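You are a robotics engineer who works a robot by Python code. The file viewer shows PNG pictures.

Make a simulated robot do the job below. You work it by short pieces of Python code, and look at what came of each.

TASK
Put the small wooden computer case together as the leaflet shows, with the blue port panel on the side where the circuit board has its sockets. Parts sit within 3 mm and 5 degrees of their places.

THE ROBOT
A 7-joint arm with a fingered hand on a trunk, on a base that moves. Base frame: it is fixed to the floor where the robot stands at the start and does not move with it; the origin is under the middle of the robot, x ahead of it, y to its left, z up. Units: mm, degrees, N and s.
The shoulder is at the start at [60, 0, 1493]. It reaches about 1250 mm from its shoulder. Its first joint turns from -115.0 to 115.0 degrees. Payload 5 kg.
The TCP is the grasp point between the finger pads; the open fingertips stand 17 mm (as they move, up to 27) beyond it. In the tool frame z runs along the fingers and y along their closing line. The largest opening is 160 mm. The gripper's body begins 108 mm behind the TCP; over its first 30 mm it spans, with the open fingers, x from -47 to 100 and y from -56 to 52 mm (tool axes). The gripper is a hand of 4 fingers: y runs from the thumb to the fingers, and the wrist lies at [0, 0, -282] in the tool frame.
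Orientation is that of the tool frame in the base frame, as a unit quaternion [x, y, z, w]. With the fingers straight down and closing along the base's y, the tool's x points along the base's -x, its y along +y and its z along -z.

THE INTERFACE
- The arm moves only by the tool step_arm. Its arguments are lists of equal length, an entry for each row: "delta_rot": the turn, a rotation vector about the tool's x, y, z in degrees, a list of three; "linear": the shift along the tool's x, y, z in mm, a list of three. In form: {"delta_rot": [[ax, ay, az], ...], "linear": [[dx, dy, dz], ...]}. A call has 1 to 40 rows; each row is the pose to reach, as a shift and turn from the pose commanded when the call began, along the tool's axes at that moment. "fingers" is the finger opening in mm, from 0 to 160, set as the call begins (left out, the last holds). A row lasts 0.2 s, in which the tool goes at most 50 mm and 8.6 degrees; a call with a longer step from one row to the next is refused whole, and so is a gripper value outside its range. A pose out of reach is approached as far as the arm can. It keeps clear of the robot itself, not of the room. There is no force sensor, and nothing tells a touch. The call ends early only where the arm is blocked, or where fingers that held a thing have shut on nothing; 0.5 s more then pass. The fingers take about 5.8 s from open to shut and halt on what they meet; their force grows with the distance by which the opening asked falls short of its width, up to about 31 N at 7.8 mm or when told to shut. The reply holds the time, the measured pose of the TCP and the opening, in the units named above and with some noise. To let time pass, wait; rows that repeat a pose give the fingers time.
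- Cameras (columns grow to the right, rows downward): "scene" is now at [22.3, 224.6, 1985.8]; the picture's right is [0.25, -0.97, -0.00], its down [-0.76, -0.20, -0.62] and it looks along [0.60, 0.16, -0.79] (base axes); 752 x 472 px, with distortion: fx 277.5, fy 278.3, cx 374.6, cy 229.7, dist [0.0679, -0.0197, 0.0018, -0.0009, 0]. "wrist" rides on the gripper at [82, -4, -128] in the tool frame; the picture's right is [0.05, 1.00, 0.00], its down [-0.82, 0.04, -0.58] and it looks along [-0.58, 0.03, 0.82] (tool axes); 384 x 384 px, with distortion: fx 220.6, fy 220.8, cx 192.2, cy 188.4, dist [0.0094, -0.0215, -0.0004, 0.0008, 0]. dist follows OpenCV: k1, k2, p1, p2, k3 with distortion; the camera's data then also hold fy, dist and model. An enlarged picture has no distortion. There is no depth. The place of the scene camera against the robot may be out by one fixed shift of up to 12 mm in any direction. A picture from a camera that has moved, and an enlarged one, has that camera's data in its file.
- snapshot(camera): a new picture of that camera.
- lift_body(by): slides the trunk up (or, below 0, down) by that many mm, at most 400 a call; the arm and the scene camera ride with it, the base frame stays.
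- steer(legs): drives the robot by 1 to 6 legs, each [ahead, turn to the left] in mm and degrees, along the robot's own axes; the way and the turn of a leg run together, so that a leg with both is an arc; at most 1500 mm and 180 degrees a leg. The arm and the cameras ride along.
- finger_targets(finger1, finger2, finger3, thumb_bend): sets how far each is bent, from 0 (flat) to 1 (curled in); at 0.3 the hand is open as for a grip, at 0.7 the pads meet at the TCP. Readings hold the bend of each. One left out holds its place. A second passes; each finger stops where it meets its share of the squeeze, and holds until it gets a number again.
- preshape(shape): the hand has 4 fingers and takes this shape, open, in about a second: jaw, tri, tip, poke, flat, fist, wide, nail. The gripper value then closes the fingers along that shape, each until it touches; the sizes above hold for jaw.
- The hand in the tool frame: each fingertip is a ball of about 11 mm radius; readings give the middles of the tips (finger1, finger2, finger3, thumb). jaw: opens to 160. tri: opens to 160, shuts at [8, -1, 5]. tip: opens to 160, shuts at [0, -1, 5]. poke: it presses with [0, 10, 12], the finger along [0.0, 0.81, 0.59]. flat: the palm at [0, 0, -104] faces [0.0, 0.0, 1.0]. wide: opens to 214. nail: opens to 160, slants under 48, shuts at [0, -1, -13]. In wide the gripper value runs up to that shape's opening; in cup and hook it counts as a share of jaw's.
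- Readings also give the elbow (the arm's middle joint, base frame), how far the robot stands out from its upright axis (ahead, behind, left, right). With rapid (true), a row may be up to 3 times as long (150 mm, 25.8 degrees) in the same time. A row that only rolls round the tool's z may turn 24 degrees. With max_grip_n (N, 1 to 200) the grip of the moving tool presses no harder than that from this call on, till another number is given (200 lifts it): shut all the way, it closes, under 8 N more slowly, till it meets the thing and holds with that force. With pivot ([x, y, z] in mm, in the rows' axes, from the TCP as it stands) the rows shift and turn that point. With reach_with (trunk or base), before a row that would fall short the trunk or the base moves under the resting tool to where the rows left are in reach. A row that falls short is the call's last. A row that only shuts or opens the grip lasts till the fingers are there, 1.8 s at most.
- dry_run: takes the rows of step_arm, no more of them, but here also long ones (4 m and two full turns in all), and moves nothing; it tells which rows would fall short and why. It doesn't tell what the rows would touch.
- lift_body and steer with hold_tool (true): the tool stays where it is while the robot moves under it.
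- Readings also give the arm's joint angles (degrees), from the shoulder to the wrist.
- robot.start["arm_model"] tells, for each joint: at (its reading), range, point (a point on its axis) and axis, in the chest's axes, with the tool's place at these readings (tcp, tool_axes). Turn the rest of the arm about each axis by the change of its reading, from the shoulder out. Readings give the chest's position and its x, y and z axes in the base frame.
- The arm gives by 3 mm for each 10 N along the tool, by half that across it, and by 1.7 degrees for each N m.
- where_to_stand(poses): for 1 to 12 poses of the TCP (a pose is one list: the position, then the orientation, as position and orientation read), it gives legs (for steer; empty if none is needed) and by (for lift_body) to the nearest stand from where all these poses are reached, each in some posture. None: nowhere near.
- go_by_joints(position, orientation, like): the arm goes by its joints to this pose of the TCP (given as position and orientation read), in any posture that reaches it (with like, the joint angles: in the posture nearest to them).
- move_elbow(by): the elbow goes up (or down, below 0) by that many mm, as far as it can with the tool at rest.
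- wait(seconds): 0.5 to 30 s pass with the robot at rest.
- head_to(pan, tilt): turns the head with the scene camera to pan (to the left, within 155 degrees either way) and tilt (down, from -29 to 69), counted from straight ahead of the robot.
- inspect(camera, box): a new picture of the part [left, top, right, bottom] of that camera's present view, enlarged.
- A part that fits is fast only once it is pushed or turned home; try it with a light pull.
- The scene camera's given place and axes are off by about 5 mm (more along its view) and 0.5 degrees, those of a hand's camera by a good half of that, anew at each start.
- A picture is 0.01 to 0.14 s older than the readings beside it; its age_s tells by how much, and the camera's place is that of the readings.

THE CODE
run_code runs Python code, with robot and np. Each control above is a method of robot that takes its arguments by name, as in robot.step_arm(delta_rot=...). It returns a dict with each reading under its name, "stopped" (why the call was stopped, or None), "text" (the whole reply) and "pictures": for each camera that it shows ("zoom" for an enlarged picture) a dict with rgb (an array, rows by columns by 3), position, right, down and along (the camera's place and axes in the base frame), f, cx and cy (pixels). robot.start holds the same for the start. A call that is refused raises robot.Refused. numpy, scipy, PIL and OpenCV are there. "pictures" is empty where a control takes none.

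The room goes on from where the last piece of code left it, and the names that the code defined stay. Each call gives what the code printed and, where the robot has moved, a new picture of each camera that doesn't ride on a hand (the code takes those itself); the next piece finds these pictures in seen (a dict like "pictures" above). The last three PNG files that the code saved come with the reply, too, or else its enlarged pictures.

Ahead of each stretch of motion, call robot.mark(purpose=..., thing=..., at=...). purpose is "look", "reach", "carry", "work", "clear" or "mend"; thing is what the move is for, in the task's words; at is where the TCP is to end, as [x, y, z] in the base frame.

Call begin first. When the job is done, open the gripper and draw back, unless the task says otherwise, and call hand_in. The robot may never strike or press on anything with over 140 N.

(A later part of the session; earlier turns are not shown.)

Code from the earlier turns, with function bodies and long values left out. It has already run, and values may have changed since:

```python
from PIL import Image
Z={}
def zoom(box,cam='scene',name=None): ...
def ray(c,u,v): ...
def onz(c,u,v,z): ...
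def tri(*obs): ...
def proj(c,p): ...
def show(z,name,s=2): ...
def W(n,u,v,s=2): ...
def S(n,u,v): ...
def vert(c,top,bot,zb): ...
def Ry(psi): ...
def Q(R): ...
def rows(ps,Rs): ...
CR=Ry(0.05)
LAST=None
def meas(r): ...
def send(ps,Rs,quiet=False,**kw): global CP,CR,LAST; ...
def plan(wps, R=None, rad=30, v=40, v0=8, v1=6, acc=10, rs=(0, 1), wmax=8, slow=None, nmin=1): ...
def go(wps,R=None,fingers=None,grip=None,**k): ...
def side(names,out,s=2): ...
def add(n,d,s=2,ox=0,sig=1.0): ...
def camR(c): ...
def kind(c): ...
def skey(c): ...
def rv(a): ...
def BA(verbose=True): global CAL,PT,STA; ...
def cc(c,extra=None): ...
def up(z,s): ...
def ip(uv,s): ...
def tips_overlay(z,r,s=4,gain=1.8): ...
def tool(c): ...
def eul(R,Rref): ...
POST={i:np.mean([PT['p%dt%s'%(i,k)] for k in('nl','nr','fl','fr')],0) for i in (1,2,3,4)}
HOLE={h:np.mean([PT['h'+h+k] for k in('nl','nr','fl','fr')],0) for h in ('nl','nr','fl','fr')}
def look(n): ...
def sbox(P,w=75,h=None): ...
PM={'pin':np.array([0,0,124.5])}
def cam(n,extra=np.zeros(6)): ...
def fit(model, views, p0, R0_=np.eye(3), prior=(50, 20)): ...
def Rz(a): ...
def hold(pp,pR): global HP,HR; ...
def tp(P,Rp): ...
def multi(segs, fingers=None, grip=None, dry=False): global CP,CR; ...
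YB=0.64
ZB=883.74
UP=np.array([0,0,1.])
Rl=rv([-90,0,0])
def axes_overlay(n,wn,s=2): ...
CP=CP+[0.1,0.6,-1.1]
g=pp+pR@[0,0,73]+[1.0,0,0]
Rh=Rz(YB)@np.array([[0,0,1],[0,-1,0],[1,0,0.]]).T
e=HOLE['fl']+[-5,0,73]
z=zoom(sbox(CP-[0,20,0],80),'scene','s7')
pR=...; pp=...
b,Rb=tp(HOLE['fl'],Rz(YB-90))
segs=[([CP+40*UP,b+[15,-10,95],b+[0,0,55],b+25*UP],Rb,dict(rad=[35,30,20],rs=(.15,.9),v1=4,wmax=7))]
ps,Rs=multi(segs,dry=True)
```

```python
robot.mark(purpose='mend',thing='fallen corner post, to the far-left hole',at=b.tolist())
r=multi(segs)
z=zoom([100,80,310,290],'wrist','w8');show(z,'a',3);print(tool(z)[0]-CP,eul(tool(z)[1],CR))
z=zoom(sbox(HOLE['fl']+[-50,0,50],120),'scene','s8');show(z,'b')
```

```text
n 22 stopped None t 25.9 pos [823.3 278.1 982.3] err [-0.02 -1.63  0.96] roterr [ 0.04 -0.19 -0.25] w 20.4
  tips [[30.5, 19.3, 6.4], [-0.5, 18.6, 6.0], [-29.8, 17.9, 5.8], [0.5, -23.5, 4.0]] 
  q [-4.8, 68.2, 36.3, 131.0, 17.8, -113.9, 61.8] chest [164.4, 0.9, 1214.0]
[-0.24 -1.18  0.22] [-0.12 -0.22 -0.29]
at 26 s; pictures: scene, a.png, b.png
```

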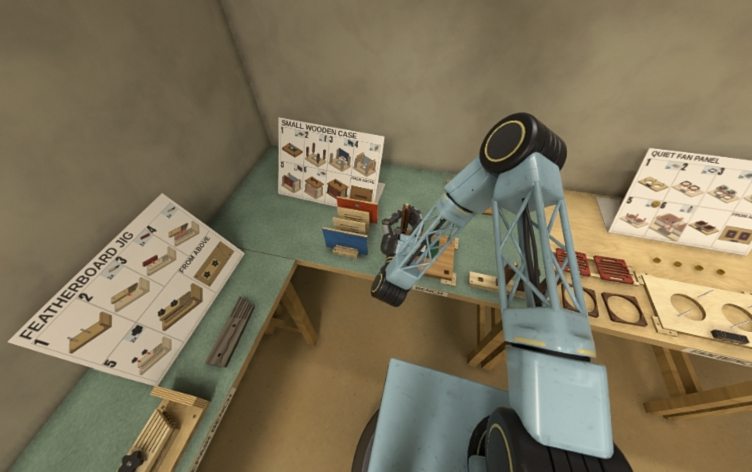

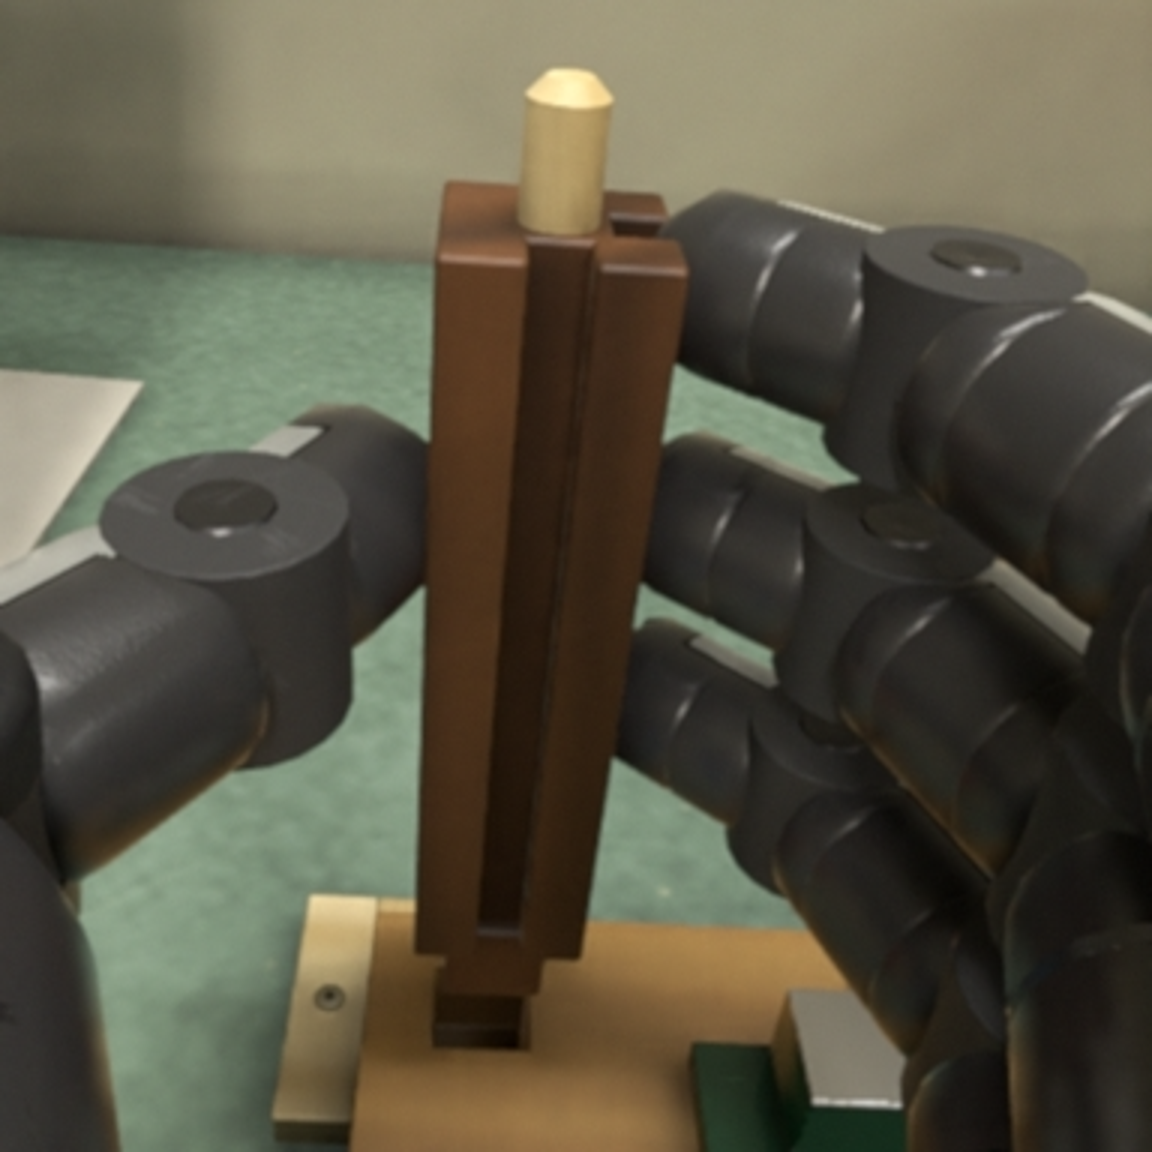

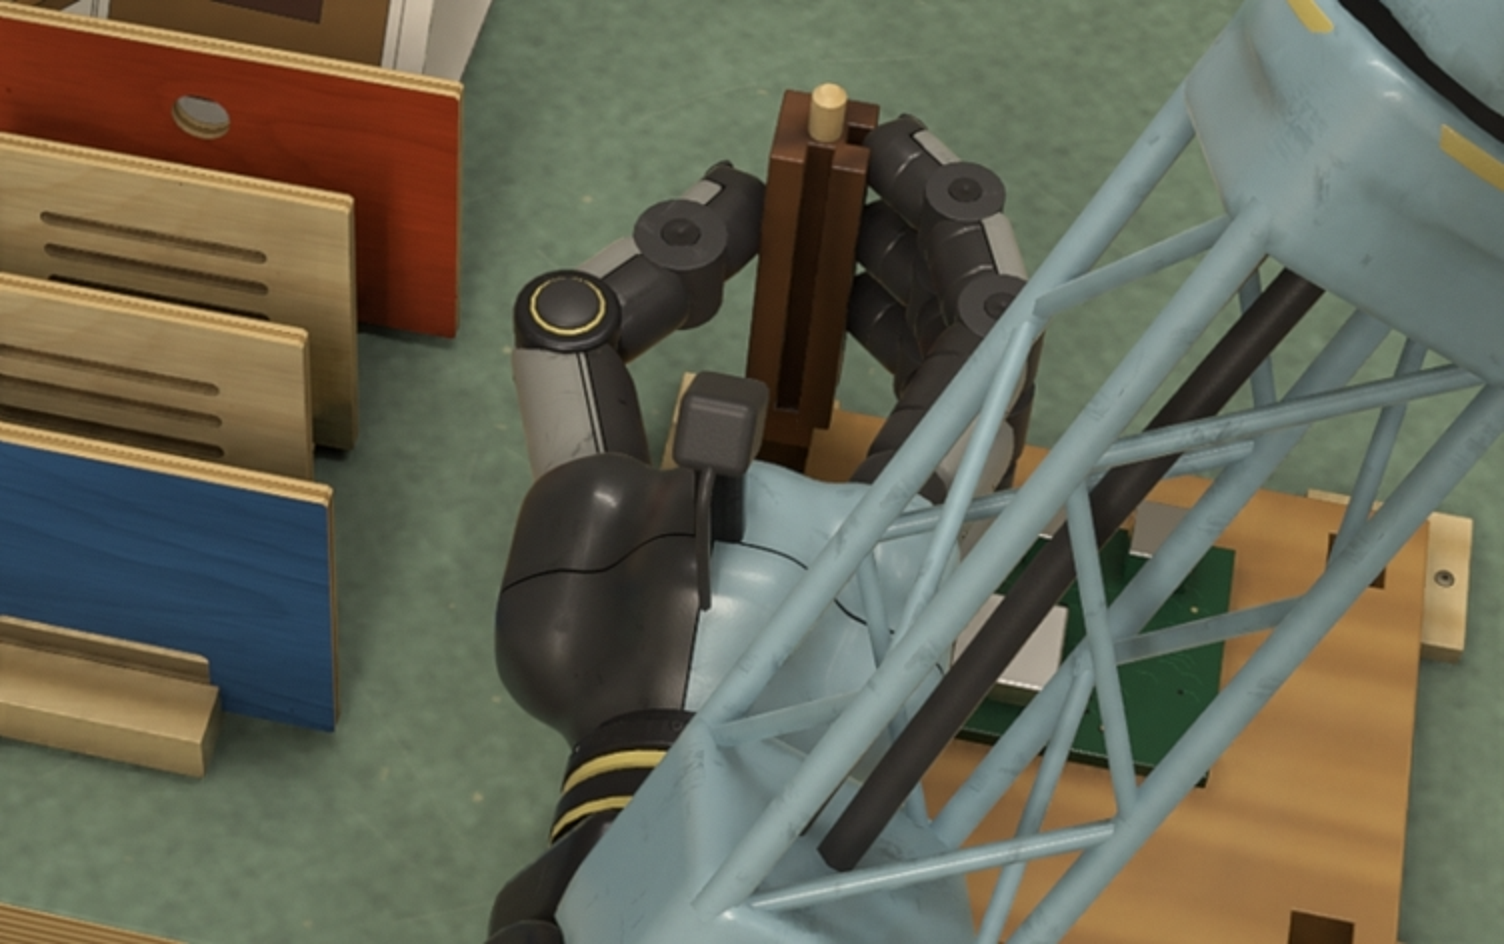

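```python
z=zoom([145,225,225,305],'wrist','w8b');
def showg(z,name,s=2,g=0.7):
    Image.fromarray((255*(up(z,s)/255.)**g).astype(np.uint8)).save(name+'.png')
showg(z,'a',3)
z=zoom(sbox(HOLE['fl']+[0,0,75],56),'scene','s8b');showg(z,'b')
z=zoom([0,0,384,384],'wrist','w8c');show(z,'c',3)
```

```text
at 26 s; pictures: a.png, b.png, c.png
```

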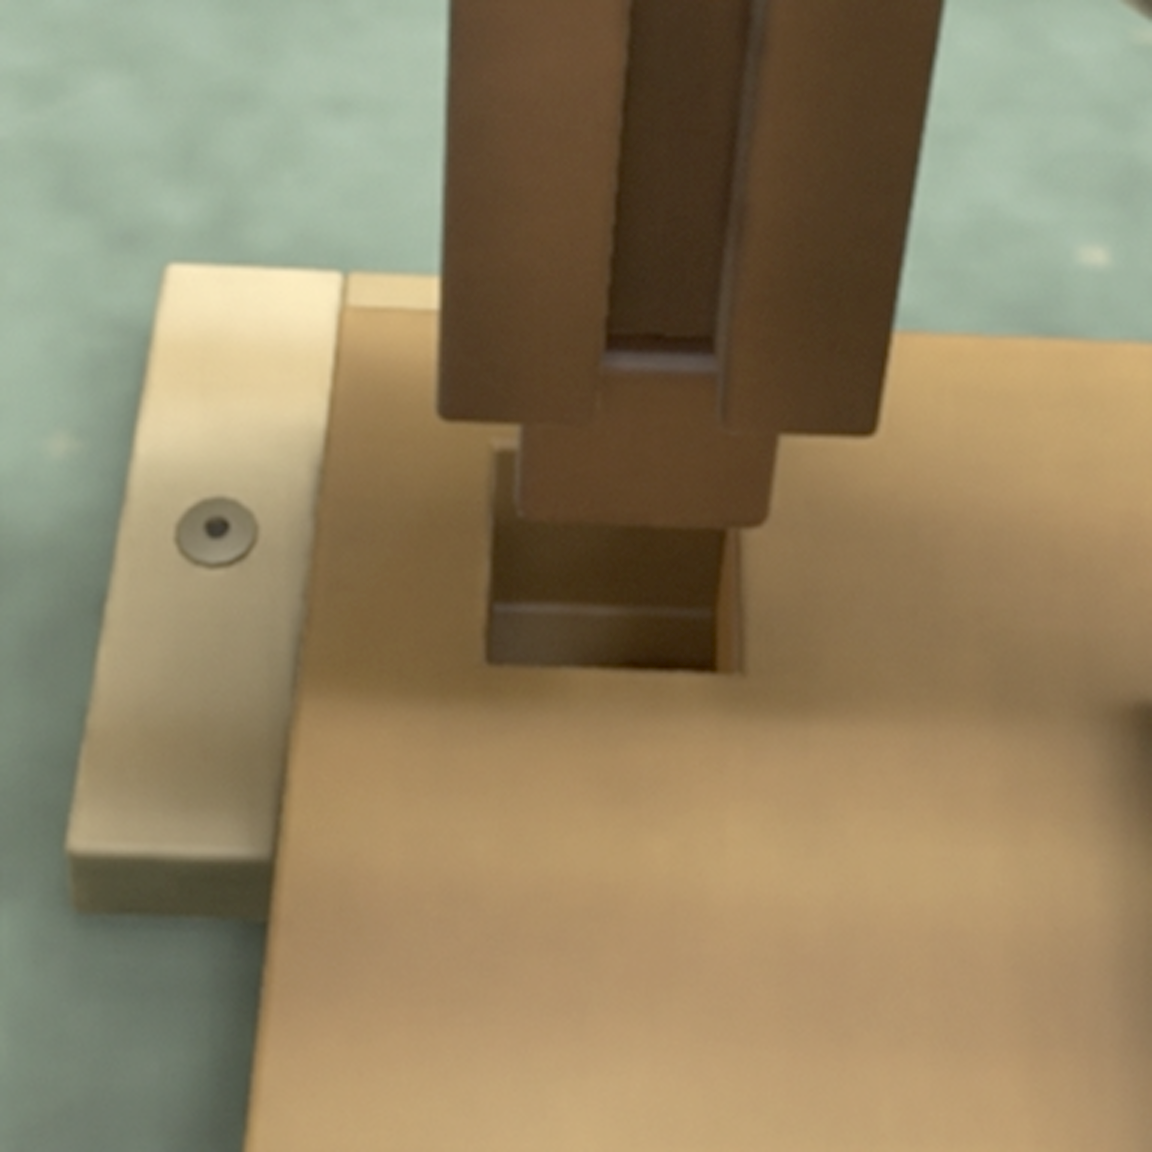

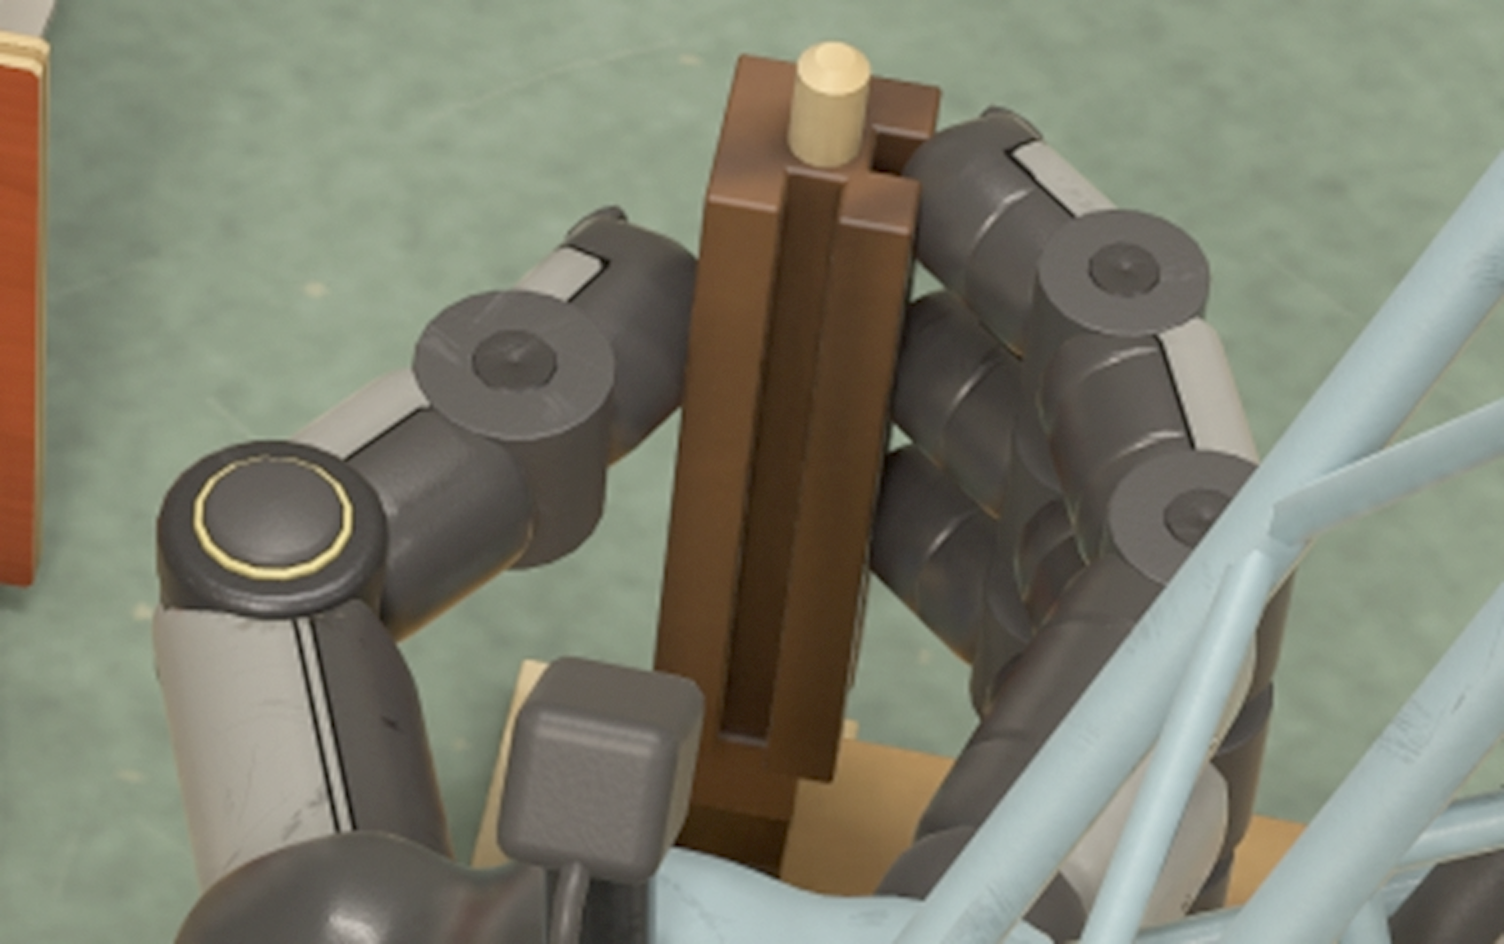

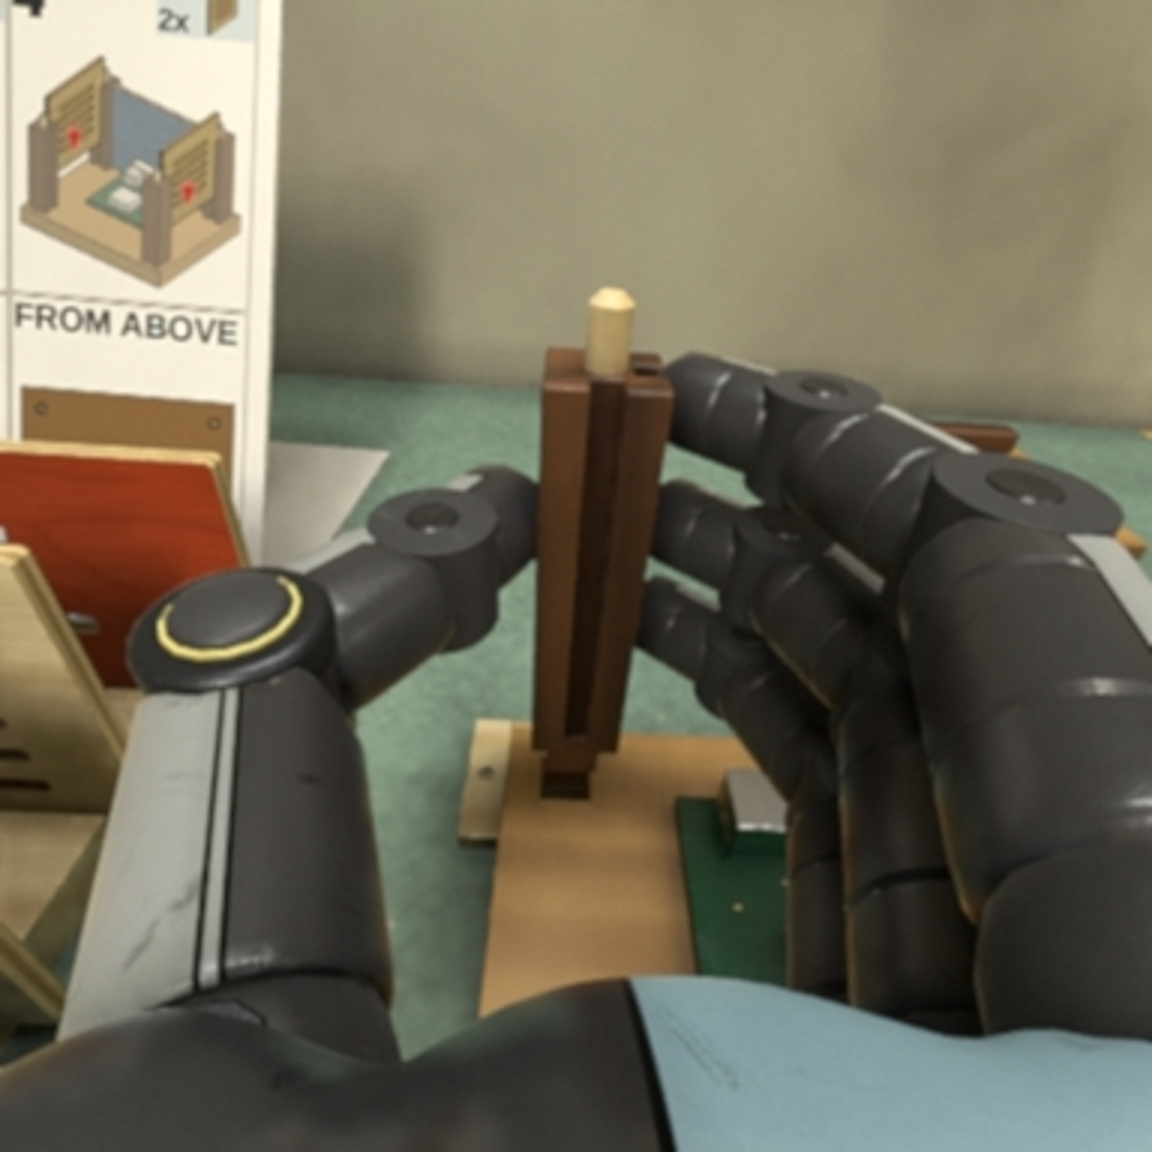

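```python
BC=np.mean(list(HOLE.values()),0)
SG_={'n':-1,'f':1,'l':1,'r':-1}
def Bp(x,y,z=0): return BC+Rz(YB)@np.array([x,y,z],float)
for h in HOLE:
    HOLE[h]=Bp(65*SG_[h[0]],84.93*SG_[h[1]])
    for k in ('nl','nr','fl','fr'): PT['h'+h+k]=HOLE[h]+Rz(YB)@[8.5*SG_[k[0]],8.5*SG_[k[1]],0]
print(HOLE)
c7=cam('w7');c8=cam('w8');T=camR(c8)@camR(c7).T
print('pred from in-hand',c8['position']+T@(pp-c7['position']),eul(T@pR,Rz(-90)))
V=[('w8',3,0,dict(tnl=(436,259),tnr=(688,273),tfl=(446,180),tfr=(663,194)),{}),
('w8b',3,0,dict(bnl=(439,418),bnr=(877,436),enl=(516,519),enr=(767,528)),dict(sLf=(216,531),hflnl=(486,665),hflnr=(745,674),hflfl=(492,445))),
('s8b',2,0,dict(tnl=(707,197),tnr=(913,233),tfl=(740,54),tfr=(941,88),bnr=(832,782),pin=(835,60)),{}),
('s8',2,0,{},dict(sRf=(1444,578),hnrfl=(1291,910),hnrfr=(1356,920)))]
p8,R8=fit(PM,V,HOLE['fl']+25*UP)
print('tenon end - hole',p8+R8@[0,0,-17]-HOLE['fl'])
```

```text
{'nl': array([698.13, 279.14, 883.74]), 'nr': array([700.03, 109.29, 883.74]), 'fl': array([828.12, 280.59, 883.74]), 'fr': array([830.02, 110.74, 883.74])}
pred from in-hand [829.87 278.76 909.22] [-0.42 -0.28  0.37]
pose [830.37 279.56 911.34] rot [-0.13  0.16  1.03] sd [0.3  0.1  0.4  0.07 0.11 0.24]
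 cam [[-0.15, 0.21, 0.12, -0.01, -0.01, -0.0], [-0.16, -2.73, -0.1, 0.04, -0.02, 0.04]] 
 res [ 0.6 -0.9  0.1 -0.2  0.1  0.3 -1.1  0.   0.7 -1.5 -1.2 -2.7  1.3  2.  -0.5  1.8 -0.2 -0.7 -2.6  0.1  0.5  1.1  1.3 -0.3 -0.   1.7 -2.   0.4  0.8  0.2  0.2
 -0.4 -0.4 -0.3  0.5 -0.3  0.1 -0.6  0.6 -1.9 -0.5  0.5]
tenon end - hole [ 2.2  -1.07 10.61]
at 26 s; pictures: none, as the robot has not moved
```

```python
z=zoom([0,125,100,225],'wrist','w8d');show(z,'a',3)
z=zoom([200,240,290,330],'wrist','w8e');showg(z,'b',3)
```

```text
at 26 s; pictures: a.png, b.png
```

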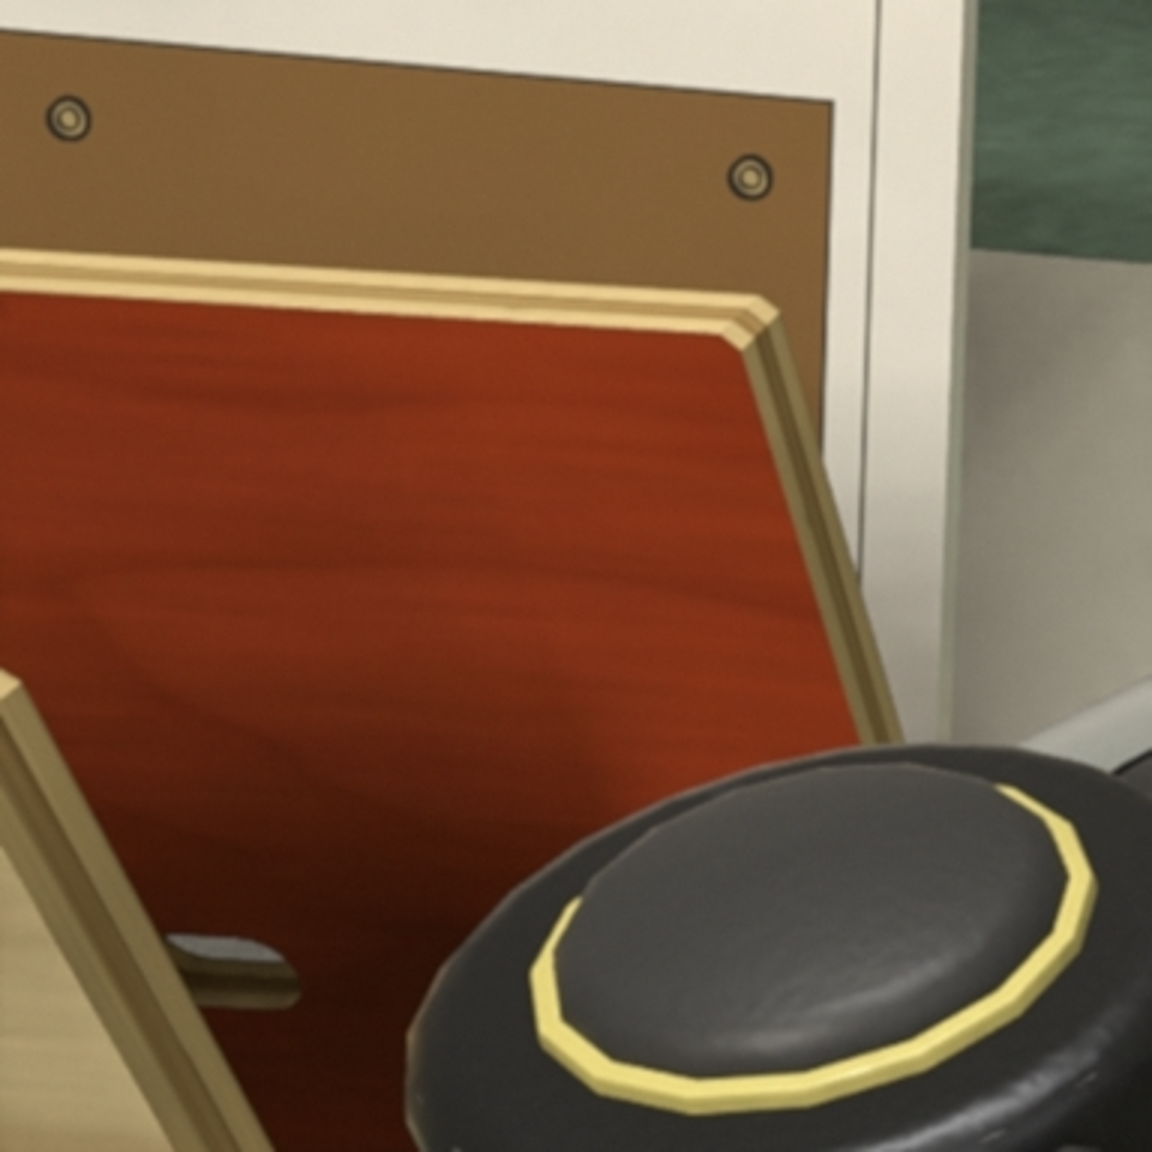

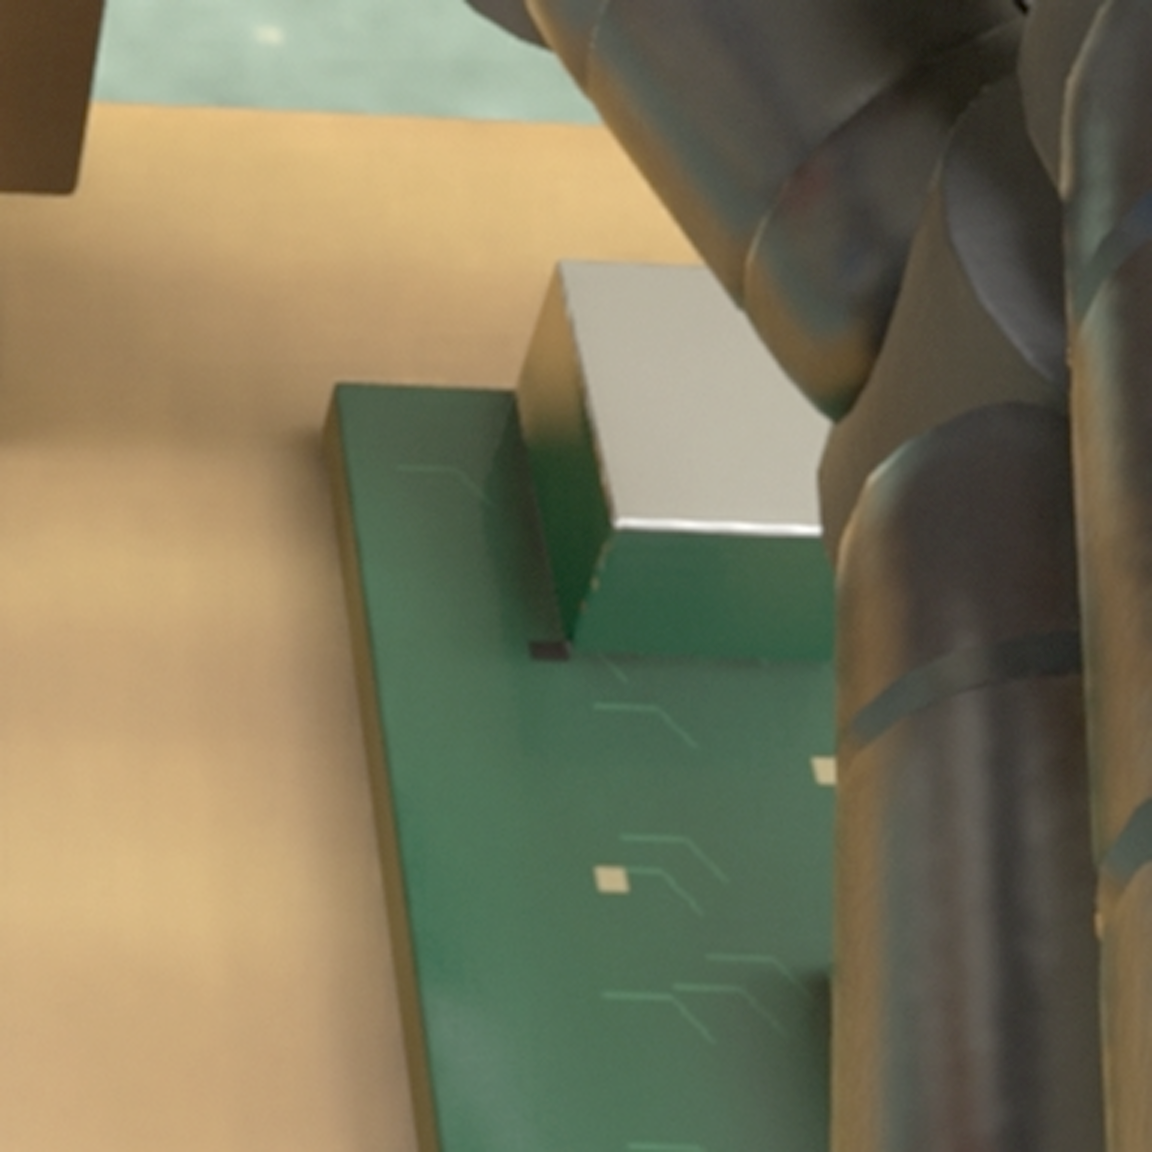

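```python
add('w8b',dict(sLf=(216,531),hflnl=(486,665),hflnr=(745,674),hflfl=(492,445),cfl=(345,305),kfl=(167,262),knl=(66,852)),3)
add('w8e',dict(qpcb=(336,382),qsfl=(560,260),qsnl=(613,525),qpad=(612,879),qblk=(549,651)),3)
add('w8d',dict(qred=(733,342)),3)
add('base1',dict(kfl=(385,63),knl=(351,200),qpcb=(616,189),qsfl=(672,163),qsnl=(661,222),qpad=(645,300),qblk=(649,255)))
add('rack1',dict(qred=(1119,158)))
add('w4',dict(sLn=(403,163),sNl=(286,325),hnlnl=(414,324),hnlfl=(526,327),hnlnr=(410,436),hnlfr=(517,438),cnl=(338,240)),3,sig=.6)
add('w4b',dict(rtfl=(665,804),hnrfl=(616,474),hnrfr=(611,548),p2bnl=(465,1069),p2bfl=(590,1066)),3,sig=.6)
add('w3',dict(rsL=(440,315),rtnl=(395,263),rtfl=(688,281)),3,sig=.6)
add('w8',dict(xtnl=(436,259),xtnr=(688,273),xtfl=(446,180),xtfr=(663,194)),3,sig=.7)
add('w8b',dict(xbnr=(877,436)),3)
add('s8b',dict(xtnl=(707,197),xtnr=(913,233),xtfl=(740,54),xtfr=(941,88),xbnr=(832,782)))
add('s8',dict(sRf=(1444,578),hnrfl=(1291,910),hnrfr=(1356,920),qred=(458,98)),sig=.7)
def rebase():
    global HOLE,POST,BC,ZB,YB
    POST={i:np.mean([PT['p%dt%s'%(i,k)] for k in('nl','nr','fl','fr')],0) for i in (1,2,3,4)}
    HOLE={h:np.mean([PT['h'+h+k] for k in('nl','nr','fl','fr')],0) for h in ('nl','nr','fl','fr')}
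    print(POST,'\n',HOLE);BC=np.mean(list(HOLE.values()),0);ZB=BC[2]
    YB=np.degrees(np.angle(sum(complex(*(HOLE[h]-BC)[:2])/complex(65*SG_[h[0]],85*SG_[h[1]]) for h in HOLE)))
    for h in HOLE:
        HOLE[h]=Bp(65*SG_[h[0]],85*SG_[h[1]])
        for k in ('nl','nr','fl','fr'): PT['h'+h+k]=HOLE[h]+Rz(YB)@[8.5*SG_[k[0]],8.5*SG_[k[1]],0]
    print(YB,HOLE)
BA();rebase()
for k in PT:
    if k[0] in 'qkx': print(k,PT[k])
p8,R8=fit(PM,V,HOLE['fl']+25*UP)
print('tenon end - hole',p8+R8@[0,0,-17]-HOLE['fl'])
pp,pR=fit(PM,[('s7',2,0,dict(tfr=(452,333),tnr=(437,456),tnl=(414,526),bfr=(1089,453),bnr=(1084,579),bnl=(1048,652),efr=(1175,513),enr=(1172,589),enl=(1149,630)),dict(rsL=(1240,705),rtfl=(1208,521),sRn=(914,656),sNr=(771,711))),
 ('w7',3,0,dict(tnr=(421,469),tfr=(699,486),tnl=(433,382),tfl=(670,397)),{})],pp,Rl)
c7=cam('w7');c8=cam('w8');T=camR(c8)@camR(c7).T
print('pred from in-hand',c8['position']+T@(pp-c7['position']),eul(T@pR,Rz(-90)))
```

```text
rms 0.3511558135487359 cal [[-3.12  2.9  -0.02  0.14  0.21  0.21  0.11]
 [-4.25  0.23  3.43 -0.03  0.02 -0.1   0.15]] sd [1.06 0.93 1.87 0.05 0.06 0.07 0.16 0.53 0.42 0.84 0.06 0.06 0.08 0.17]
('s', np.float64(22.3), np.float64(224.6), np.float64(1985.8)) [ 0.01  0.01 -0.01  0.   -0.    0.  ]
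('s', np.float64(187.1), np.float64(224.6), np.float64(1706.1)) [-0.02  0.02  0.01 -0.   -0.    0.  ]
('s', np.float64(187.4), np.float64(224.2), np.float64(1706.6)) [ 0.01 -0.03 -0.    0.    0.   -0.  ]
('w', np.float64(437.4), np.float64(-310.4), np.float64(1230.6)) [0.01 0.18 0.07 0.06 0.02 0.05]
('w', np.float64(602.0), np.float64(-312.2), np.float64(1230.8)) [-0.03  0.01 -0.29 -0.1   0.02 -0.02]
('w', np.float64(680.3), np.float64(358.9), np.float64(1120.8)) [ 0.08  0.05 -0.22 -0.04  0.02  0.03]
('w', np.float64(695.8), np.float64(82.8), np.float64(1094.9)) [-0.12  0.17  0.06 -0.05 -0.03 -0.02]
('w', np.float64(696.6), np.float64(85.4), np.float64(1176.7)) [ 0.03 -0.48  0.52  0.14 -0.03 -0.05]
('w', np.float64(696.7), np.float64(282.4), np.float64(1064.9)) [-0.02 -0.01 -0.02  0.01 -0.01 -0.01]
{1: array([701.37,  -0.9 , 990.91]), 2: array([702.07, -61.03, 990.9 ]), 3: array([ 702.81, -120.9 ,  990.91]), 4: array([ 703.5 , -180.91,  990.91])} 
 {'nl': array([697.81, 278.73, 881.47]), 'nr': array([699.9 , 109.1 , 881.45]), 'fl': array([828.15, 280.24, 881.46]), 'fr': array([830.02, 110.76, 881.47])}
0.679920910268806 {'nl': array([697.96, 278.93, 881.46]), 'nr': array([699.98, 108.94, 881.46]), 'fl': array([827.96, 280.47, 881.46]), 'fr': array([829.97, 110.49, 881.46])}
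kfl [860.58 314.89 869.54]
knl [814.47 314.88 866.08]
qblk [800.22 233.25 887.06]
qpad [785.54 231.93 887.26]
qpcb [819.74 245.17 886.84]
qred [859.93 387.98 972.95]
qsfl [819.82 232.1  901.98]
qsnl [800.84 231.87 900.93]
xbnr [816.86 266.29 910.06]
xtfl [ 843.07  292.7  1018.34]
xtfr [ 843.31  267.1  1018.5 ]
xtnl [ 818.32  292.29 1017.97]
xtnr [ 818.48  266.59 1018.27]
pose [830.41 279.36 908.85] rot [-0.15  0.14  1.03] sd [0.28 0.1  0.36 0.07 0.11 0.24]
 cam [[-0.18, 0.16, 0.04, -0.01, -0.01, -0.0], [-0.05, -0.14, -0.05, -0.06, -0.0, 0.07]] 
 res [ 0.6 -0.5  0.5  0.1  0.   0.1 -0.9 -0.1  0.6 -1.3 -1.1 -2.5  1.3  1.8 -0.5  1.6  1.2 -0.7 -3.5  0.4 -0.   1.2  0.4 -0.5 -0.2  1.6 -2.1  0.4  0.7  0.   0.2
 -0.4 -0.5 -0.3  0.5 -0.5  0.1 -0.5  1.  -1.4 -0.1  1. ]
tenon end - hole [ 2.41 -1.16 10.38]
pose [686.44  66.27 917.92] rot [ 0.74 -0.27  1.8 ] sd [0.4  0.16 0.63 0.22 0.33 0.15]
 cam [[-0.18, 0.21, -0.0, -0.02, -0.01, 0.01], [-0.07, -0.32, -0.02, 0.05, 0.01, 0.0]] 
 res [ 0.3 -1.3  0.5 -0.8  0.1  2.2 -1.9 -0.4 -0.9  1.  -2.8  0.1  1.  -2.3  2.4 -0.4  0.9  2.1  0.1  0.4 -1.4 -0.1  0.7 -0.2 -0.4  0.6 -0.1  0.  -0.8 -0.2  0.5
  0.   0.5 -0.2]
pred from in-hand [832.14 278.76 909.  ] [-0.51 -0.35  0.36]
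at 26 s; pictures: none, as the robot has not moved
```

```python
hold(p8,R8)
b,Rb=tp(HOLE['fl']+[0.1,0,19],Rz(YB+.15))
r=send([b+[0,0,4],b+[0,0,1],b],[Rb]*3)
z=zoom([145,225,225,305],'wrist','w9b');showg(z,'a',3);print(tool(z)[0]-CP,eul(tool(z)[1],CR))
z=zoom([100,80,310,290],'wrist','w9');show(z,'b',3)
z=zoom(sbox(HOLE['fl']+[0,0,75],56),'scene','s9b');showg(z,'c')
```

```text
held at [-72.41  -0.58   7.93]
n 3 stopped None t 26.8 pos [822.8 279.6 974.1] err [ 2.   -1.08  1.16] roterr [-0.28  0.11 -0.06] w 20.4
  tips [[30.5, 19.3, 6.4], [-0.5, 18.6, 6.0], [-29.8, 17.9, 5.8], [0.5, -23.5, 4.0]] 
  q [-5.3, 69.2, 35.9, 130.5, 17.6, -114.4, 62.0] chest [164.6, 1.1, 1214.0]
[-0.3  -0.7  -0.53] [-0.31 -0.01 -0.01]
at 27 s; pictures: scene, a.png, b.png, c.png
```

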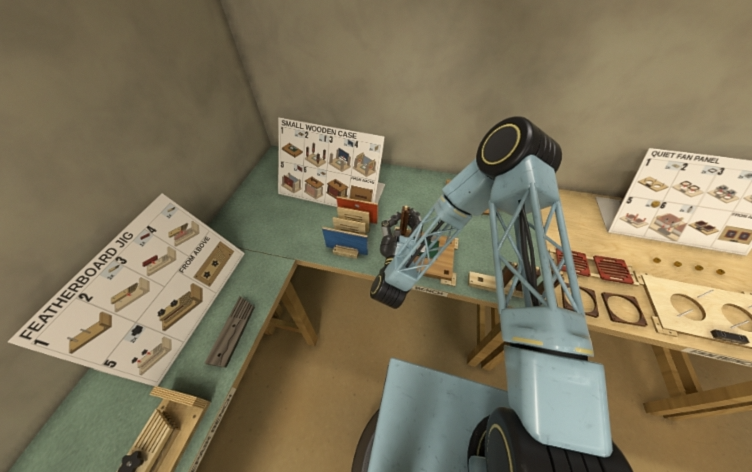

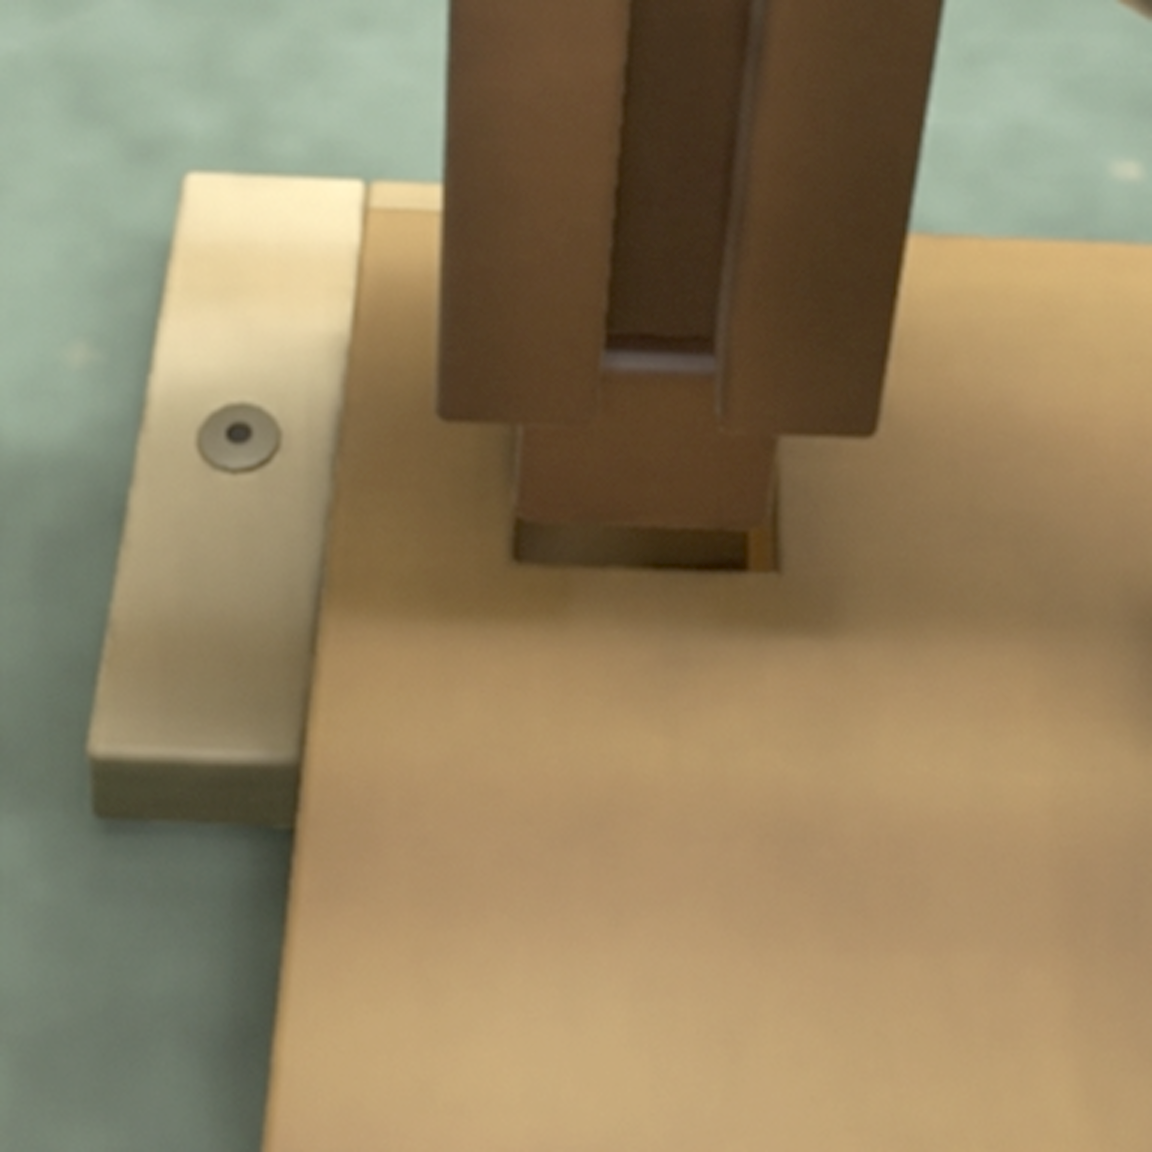

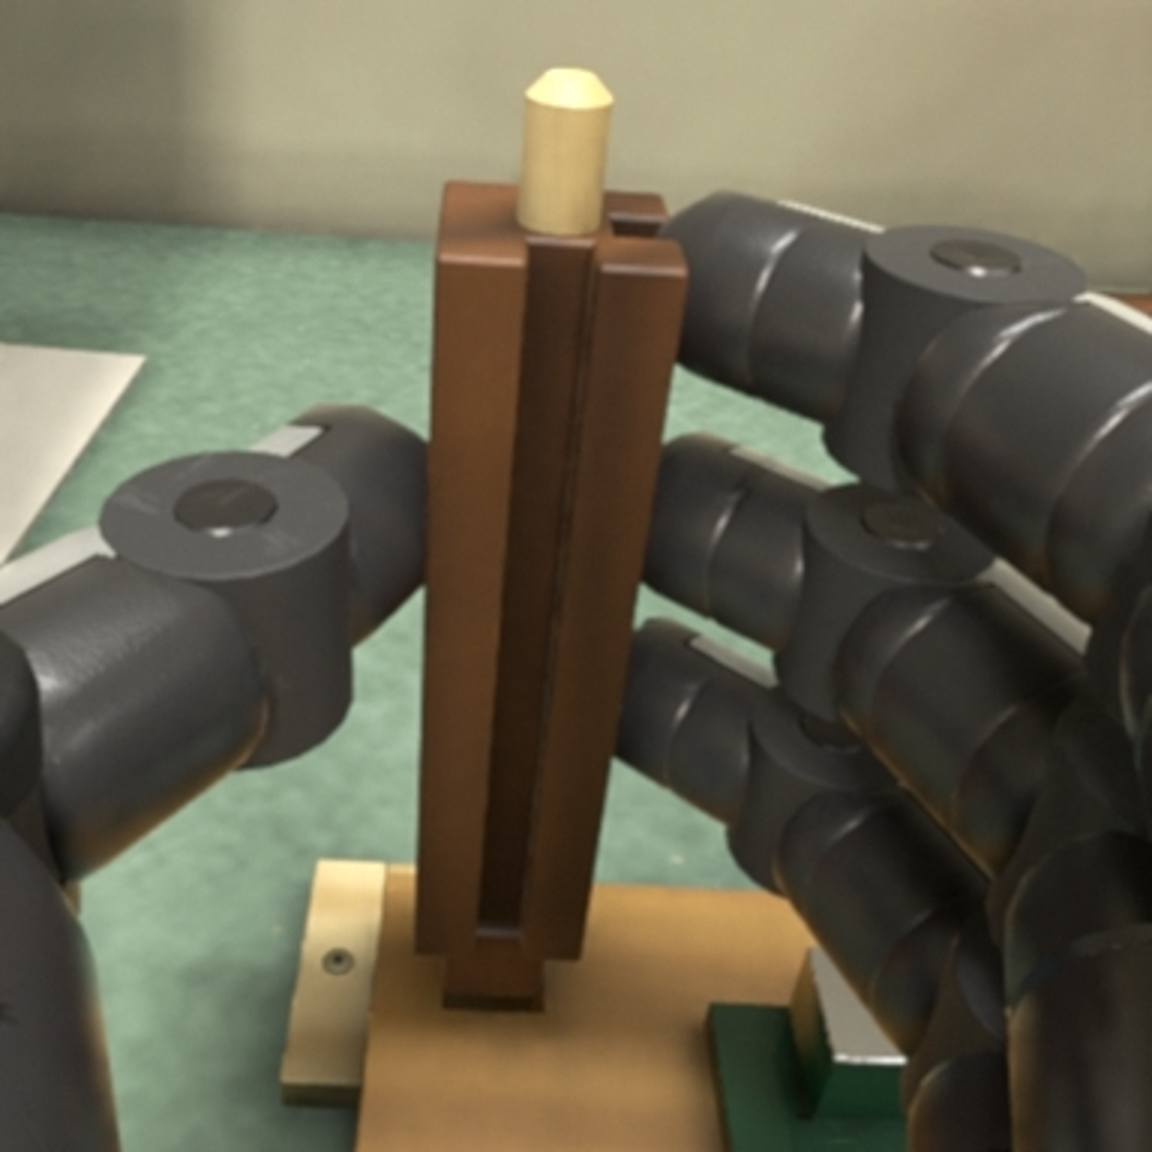

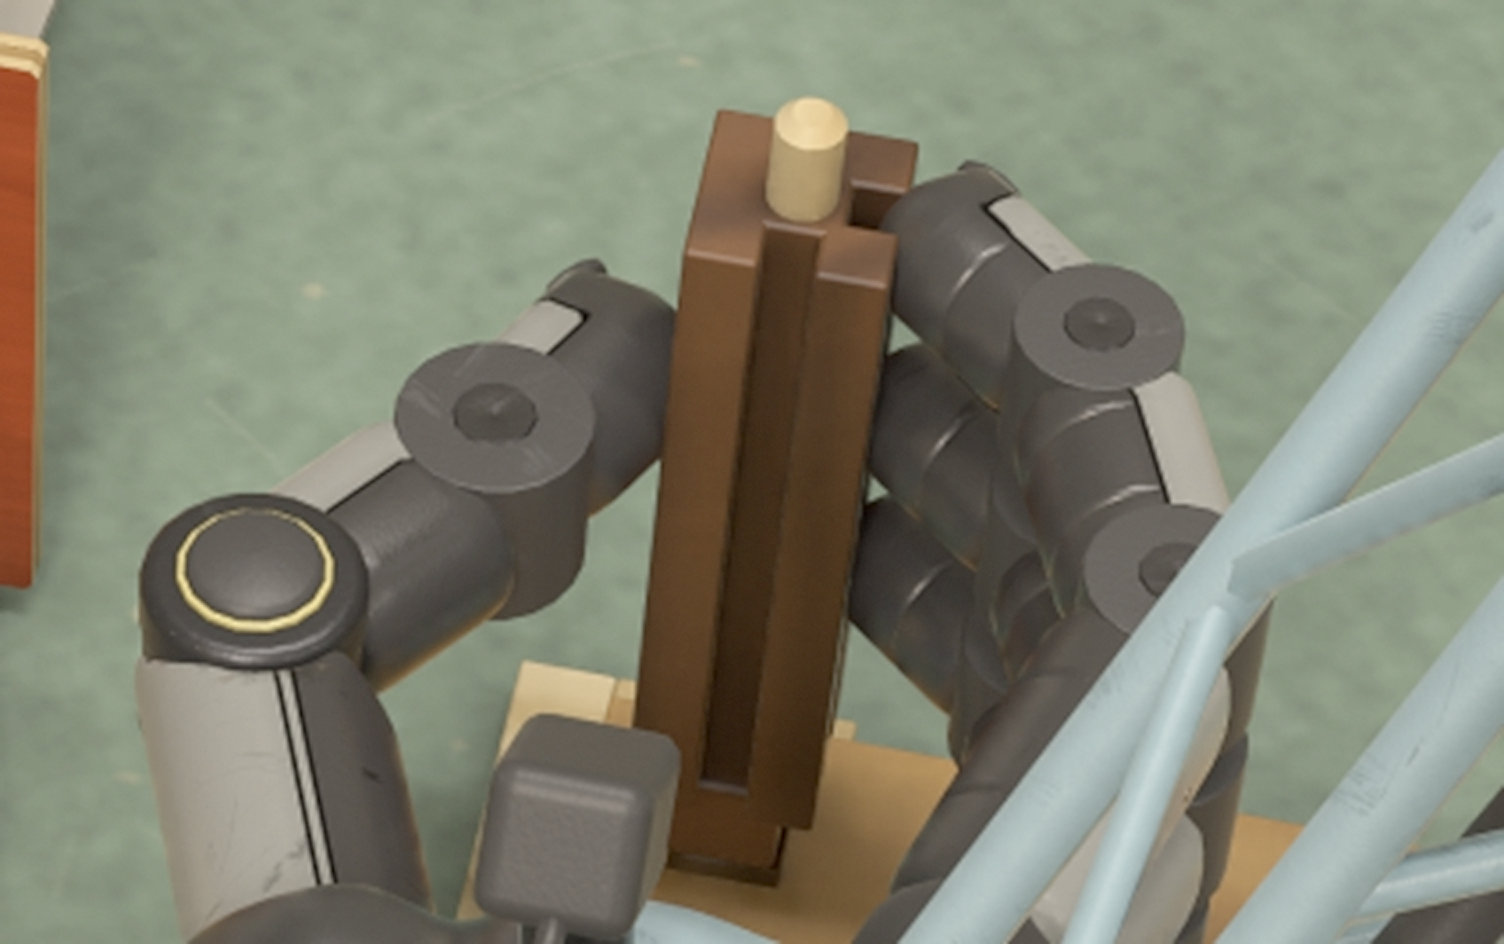

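```python
V=[('w9',3,0,dict(tnl=(436,260),tnr=(688,273),tfl=(446,180),tfr=(663,194)),{}),
('w9b',3,0,dict(bnl=(439,419),bnr=(877,437),enl=(516,521),enr=(767,531)),dict(sLf=(238,437),hflnl=(512,563),hflnr=(779,573),cfl=(367,208),kfl=(187,171),knl=(87,755))),
('s9b',2,0,dict(tnl=(684,253),tnr=(889,287),tfl=(717,109),tfr=(919,143),bnr=(811,830),pin=(812,116)),dict(hflnr=(777,886),kfl=(523,661)))]
p9,R9=fit(PM,V,HOLE['fl']+19*UP)
print('tenon end - hole',p9+R9@[0,0,-17]-HOLE['fl'])
z=zoom([145,225,225,305],'wrist','w9c');print(z['position'],Z['w9b']['position'],Z['w8']['position'])
```

```text
pose [828.6  280.76 900.36] rot [-0.23  0.1   0.93] sd [0.28 0.09 0.36 0.06 0.1  0.23]
 cam [[-0.09, 0.16, 0.07, -0.01, -0.01, 0.0], [-0.25, -0.77, 0.25, 0.1, 0.06, 0.08]] 
 res [ 0.3 -1.1  0.3  0.2  0.   0.2 -0.8  0.   0.3 -0.9 -1.2 -1.7  1.1  1.9 -0.5  1.3  0.3 -0.2 -2.5  0.5 -1.   1.3  1.4 -1.3  0.3 -0.4  1.2 -0.2  0.5  0.8 -1.8
  1.2  1.7 -0.  -0.7 -0.5  0.4 -0.9  0.3 -0.3 -1.9  1.5  0.9 -1.6]
tenon end - hole [0.62 0.21 1.9 ]
[ 694.2  283.7 1055.9] [ 694.2  283.7 1055.9] [ 696.7  282.4 1064.9]
at 27 s; pictures: 098_zoom.png
```

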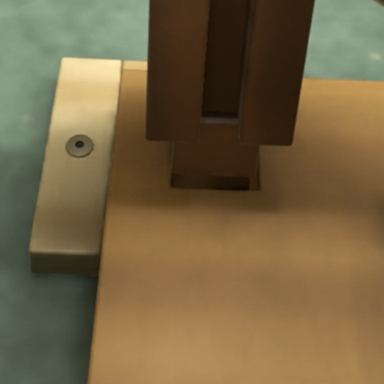

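```python
b=CP+[-0.55,-0.15,0]
r=send([b-[0,0,1],b-[0,0,3],b-[0,0,5.5],b-[0,0,8]],[CR]*4)
z=zoom([145,225,225,305],'wrist','w10b');z=zoom([100,80,310,290],'wrist','w10');side(['w10b','w10'],'a');print(tool(z)[0]-CP,eul(tool(z)[1],CR))
```

```text
n 4 stopped None t 27.9 pos [820.8 280.1 965.9] err [ 0.55 -0.43  0.96] roterr [-0.2   0.03  0.03] w 20.4
  tips [[30.5, 19.3, 6.4], [-0.5, 18.6, 6.0], [-29.8, 17.9, 5.8], [0.5, -23.5, 4.0]] 
  q [-5.5, 70.1, 35.4, 130.0, 17.2, -114.8, 62.3] chest [164.5, 1.0, 1214.0]
[0.61 1.85 0.27] [-0.31 -0.06 -0.01]
at 28 s; pictures: scene, a.png
```

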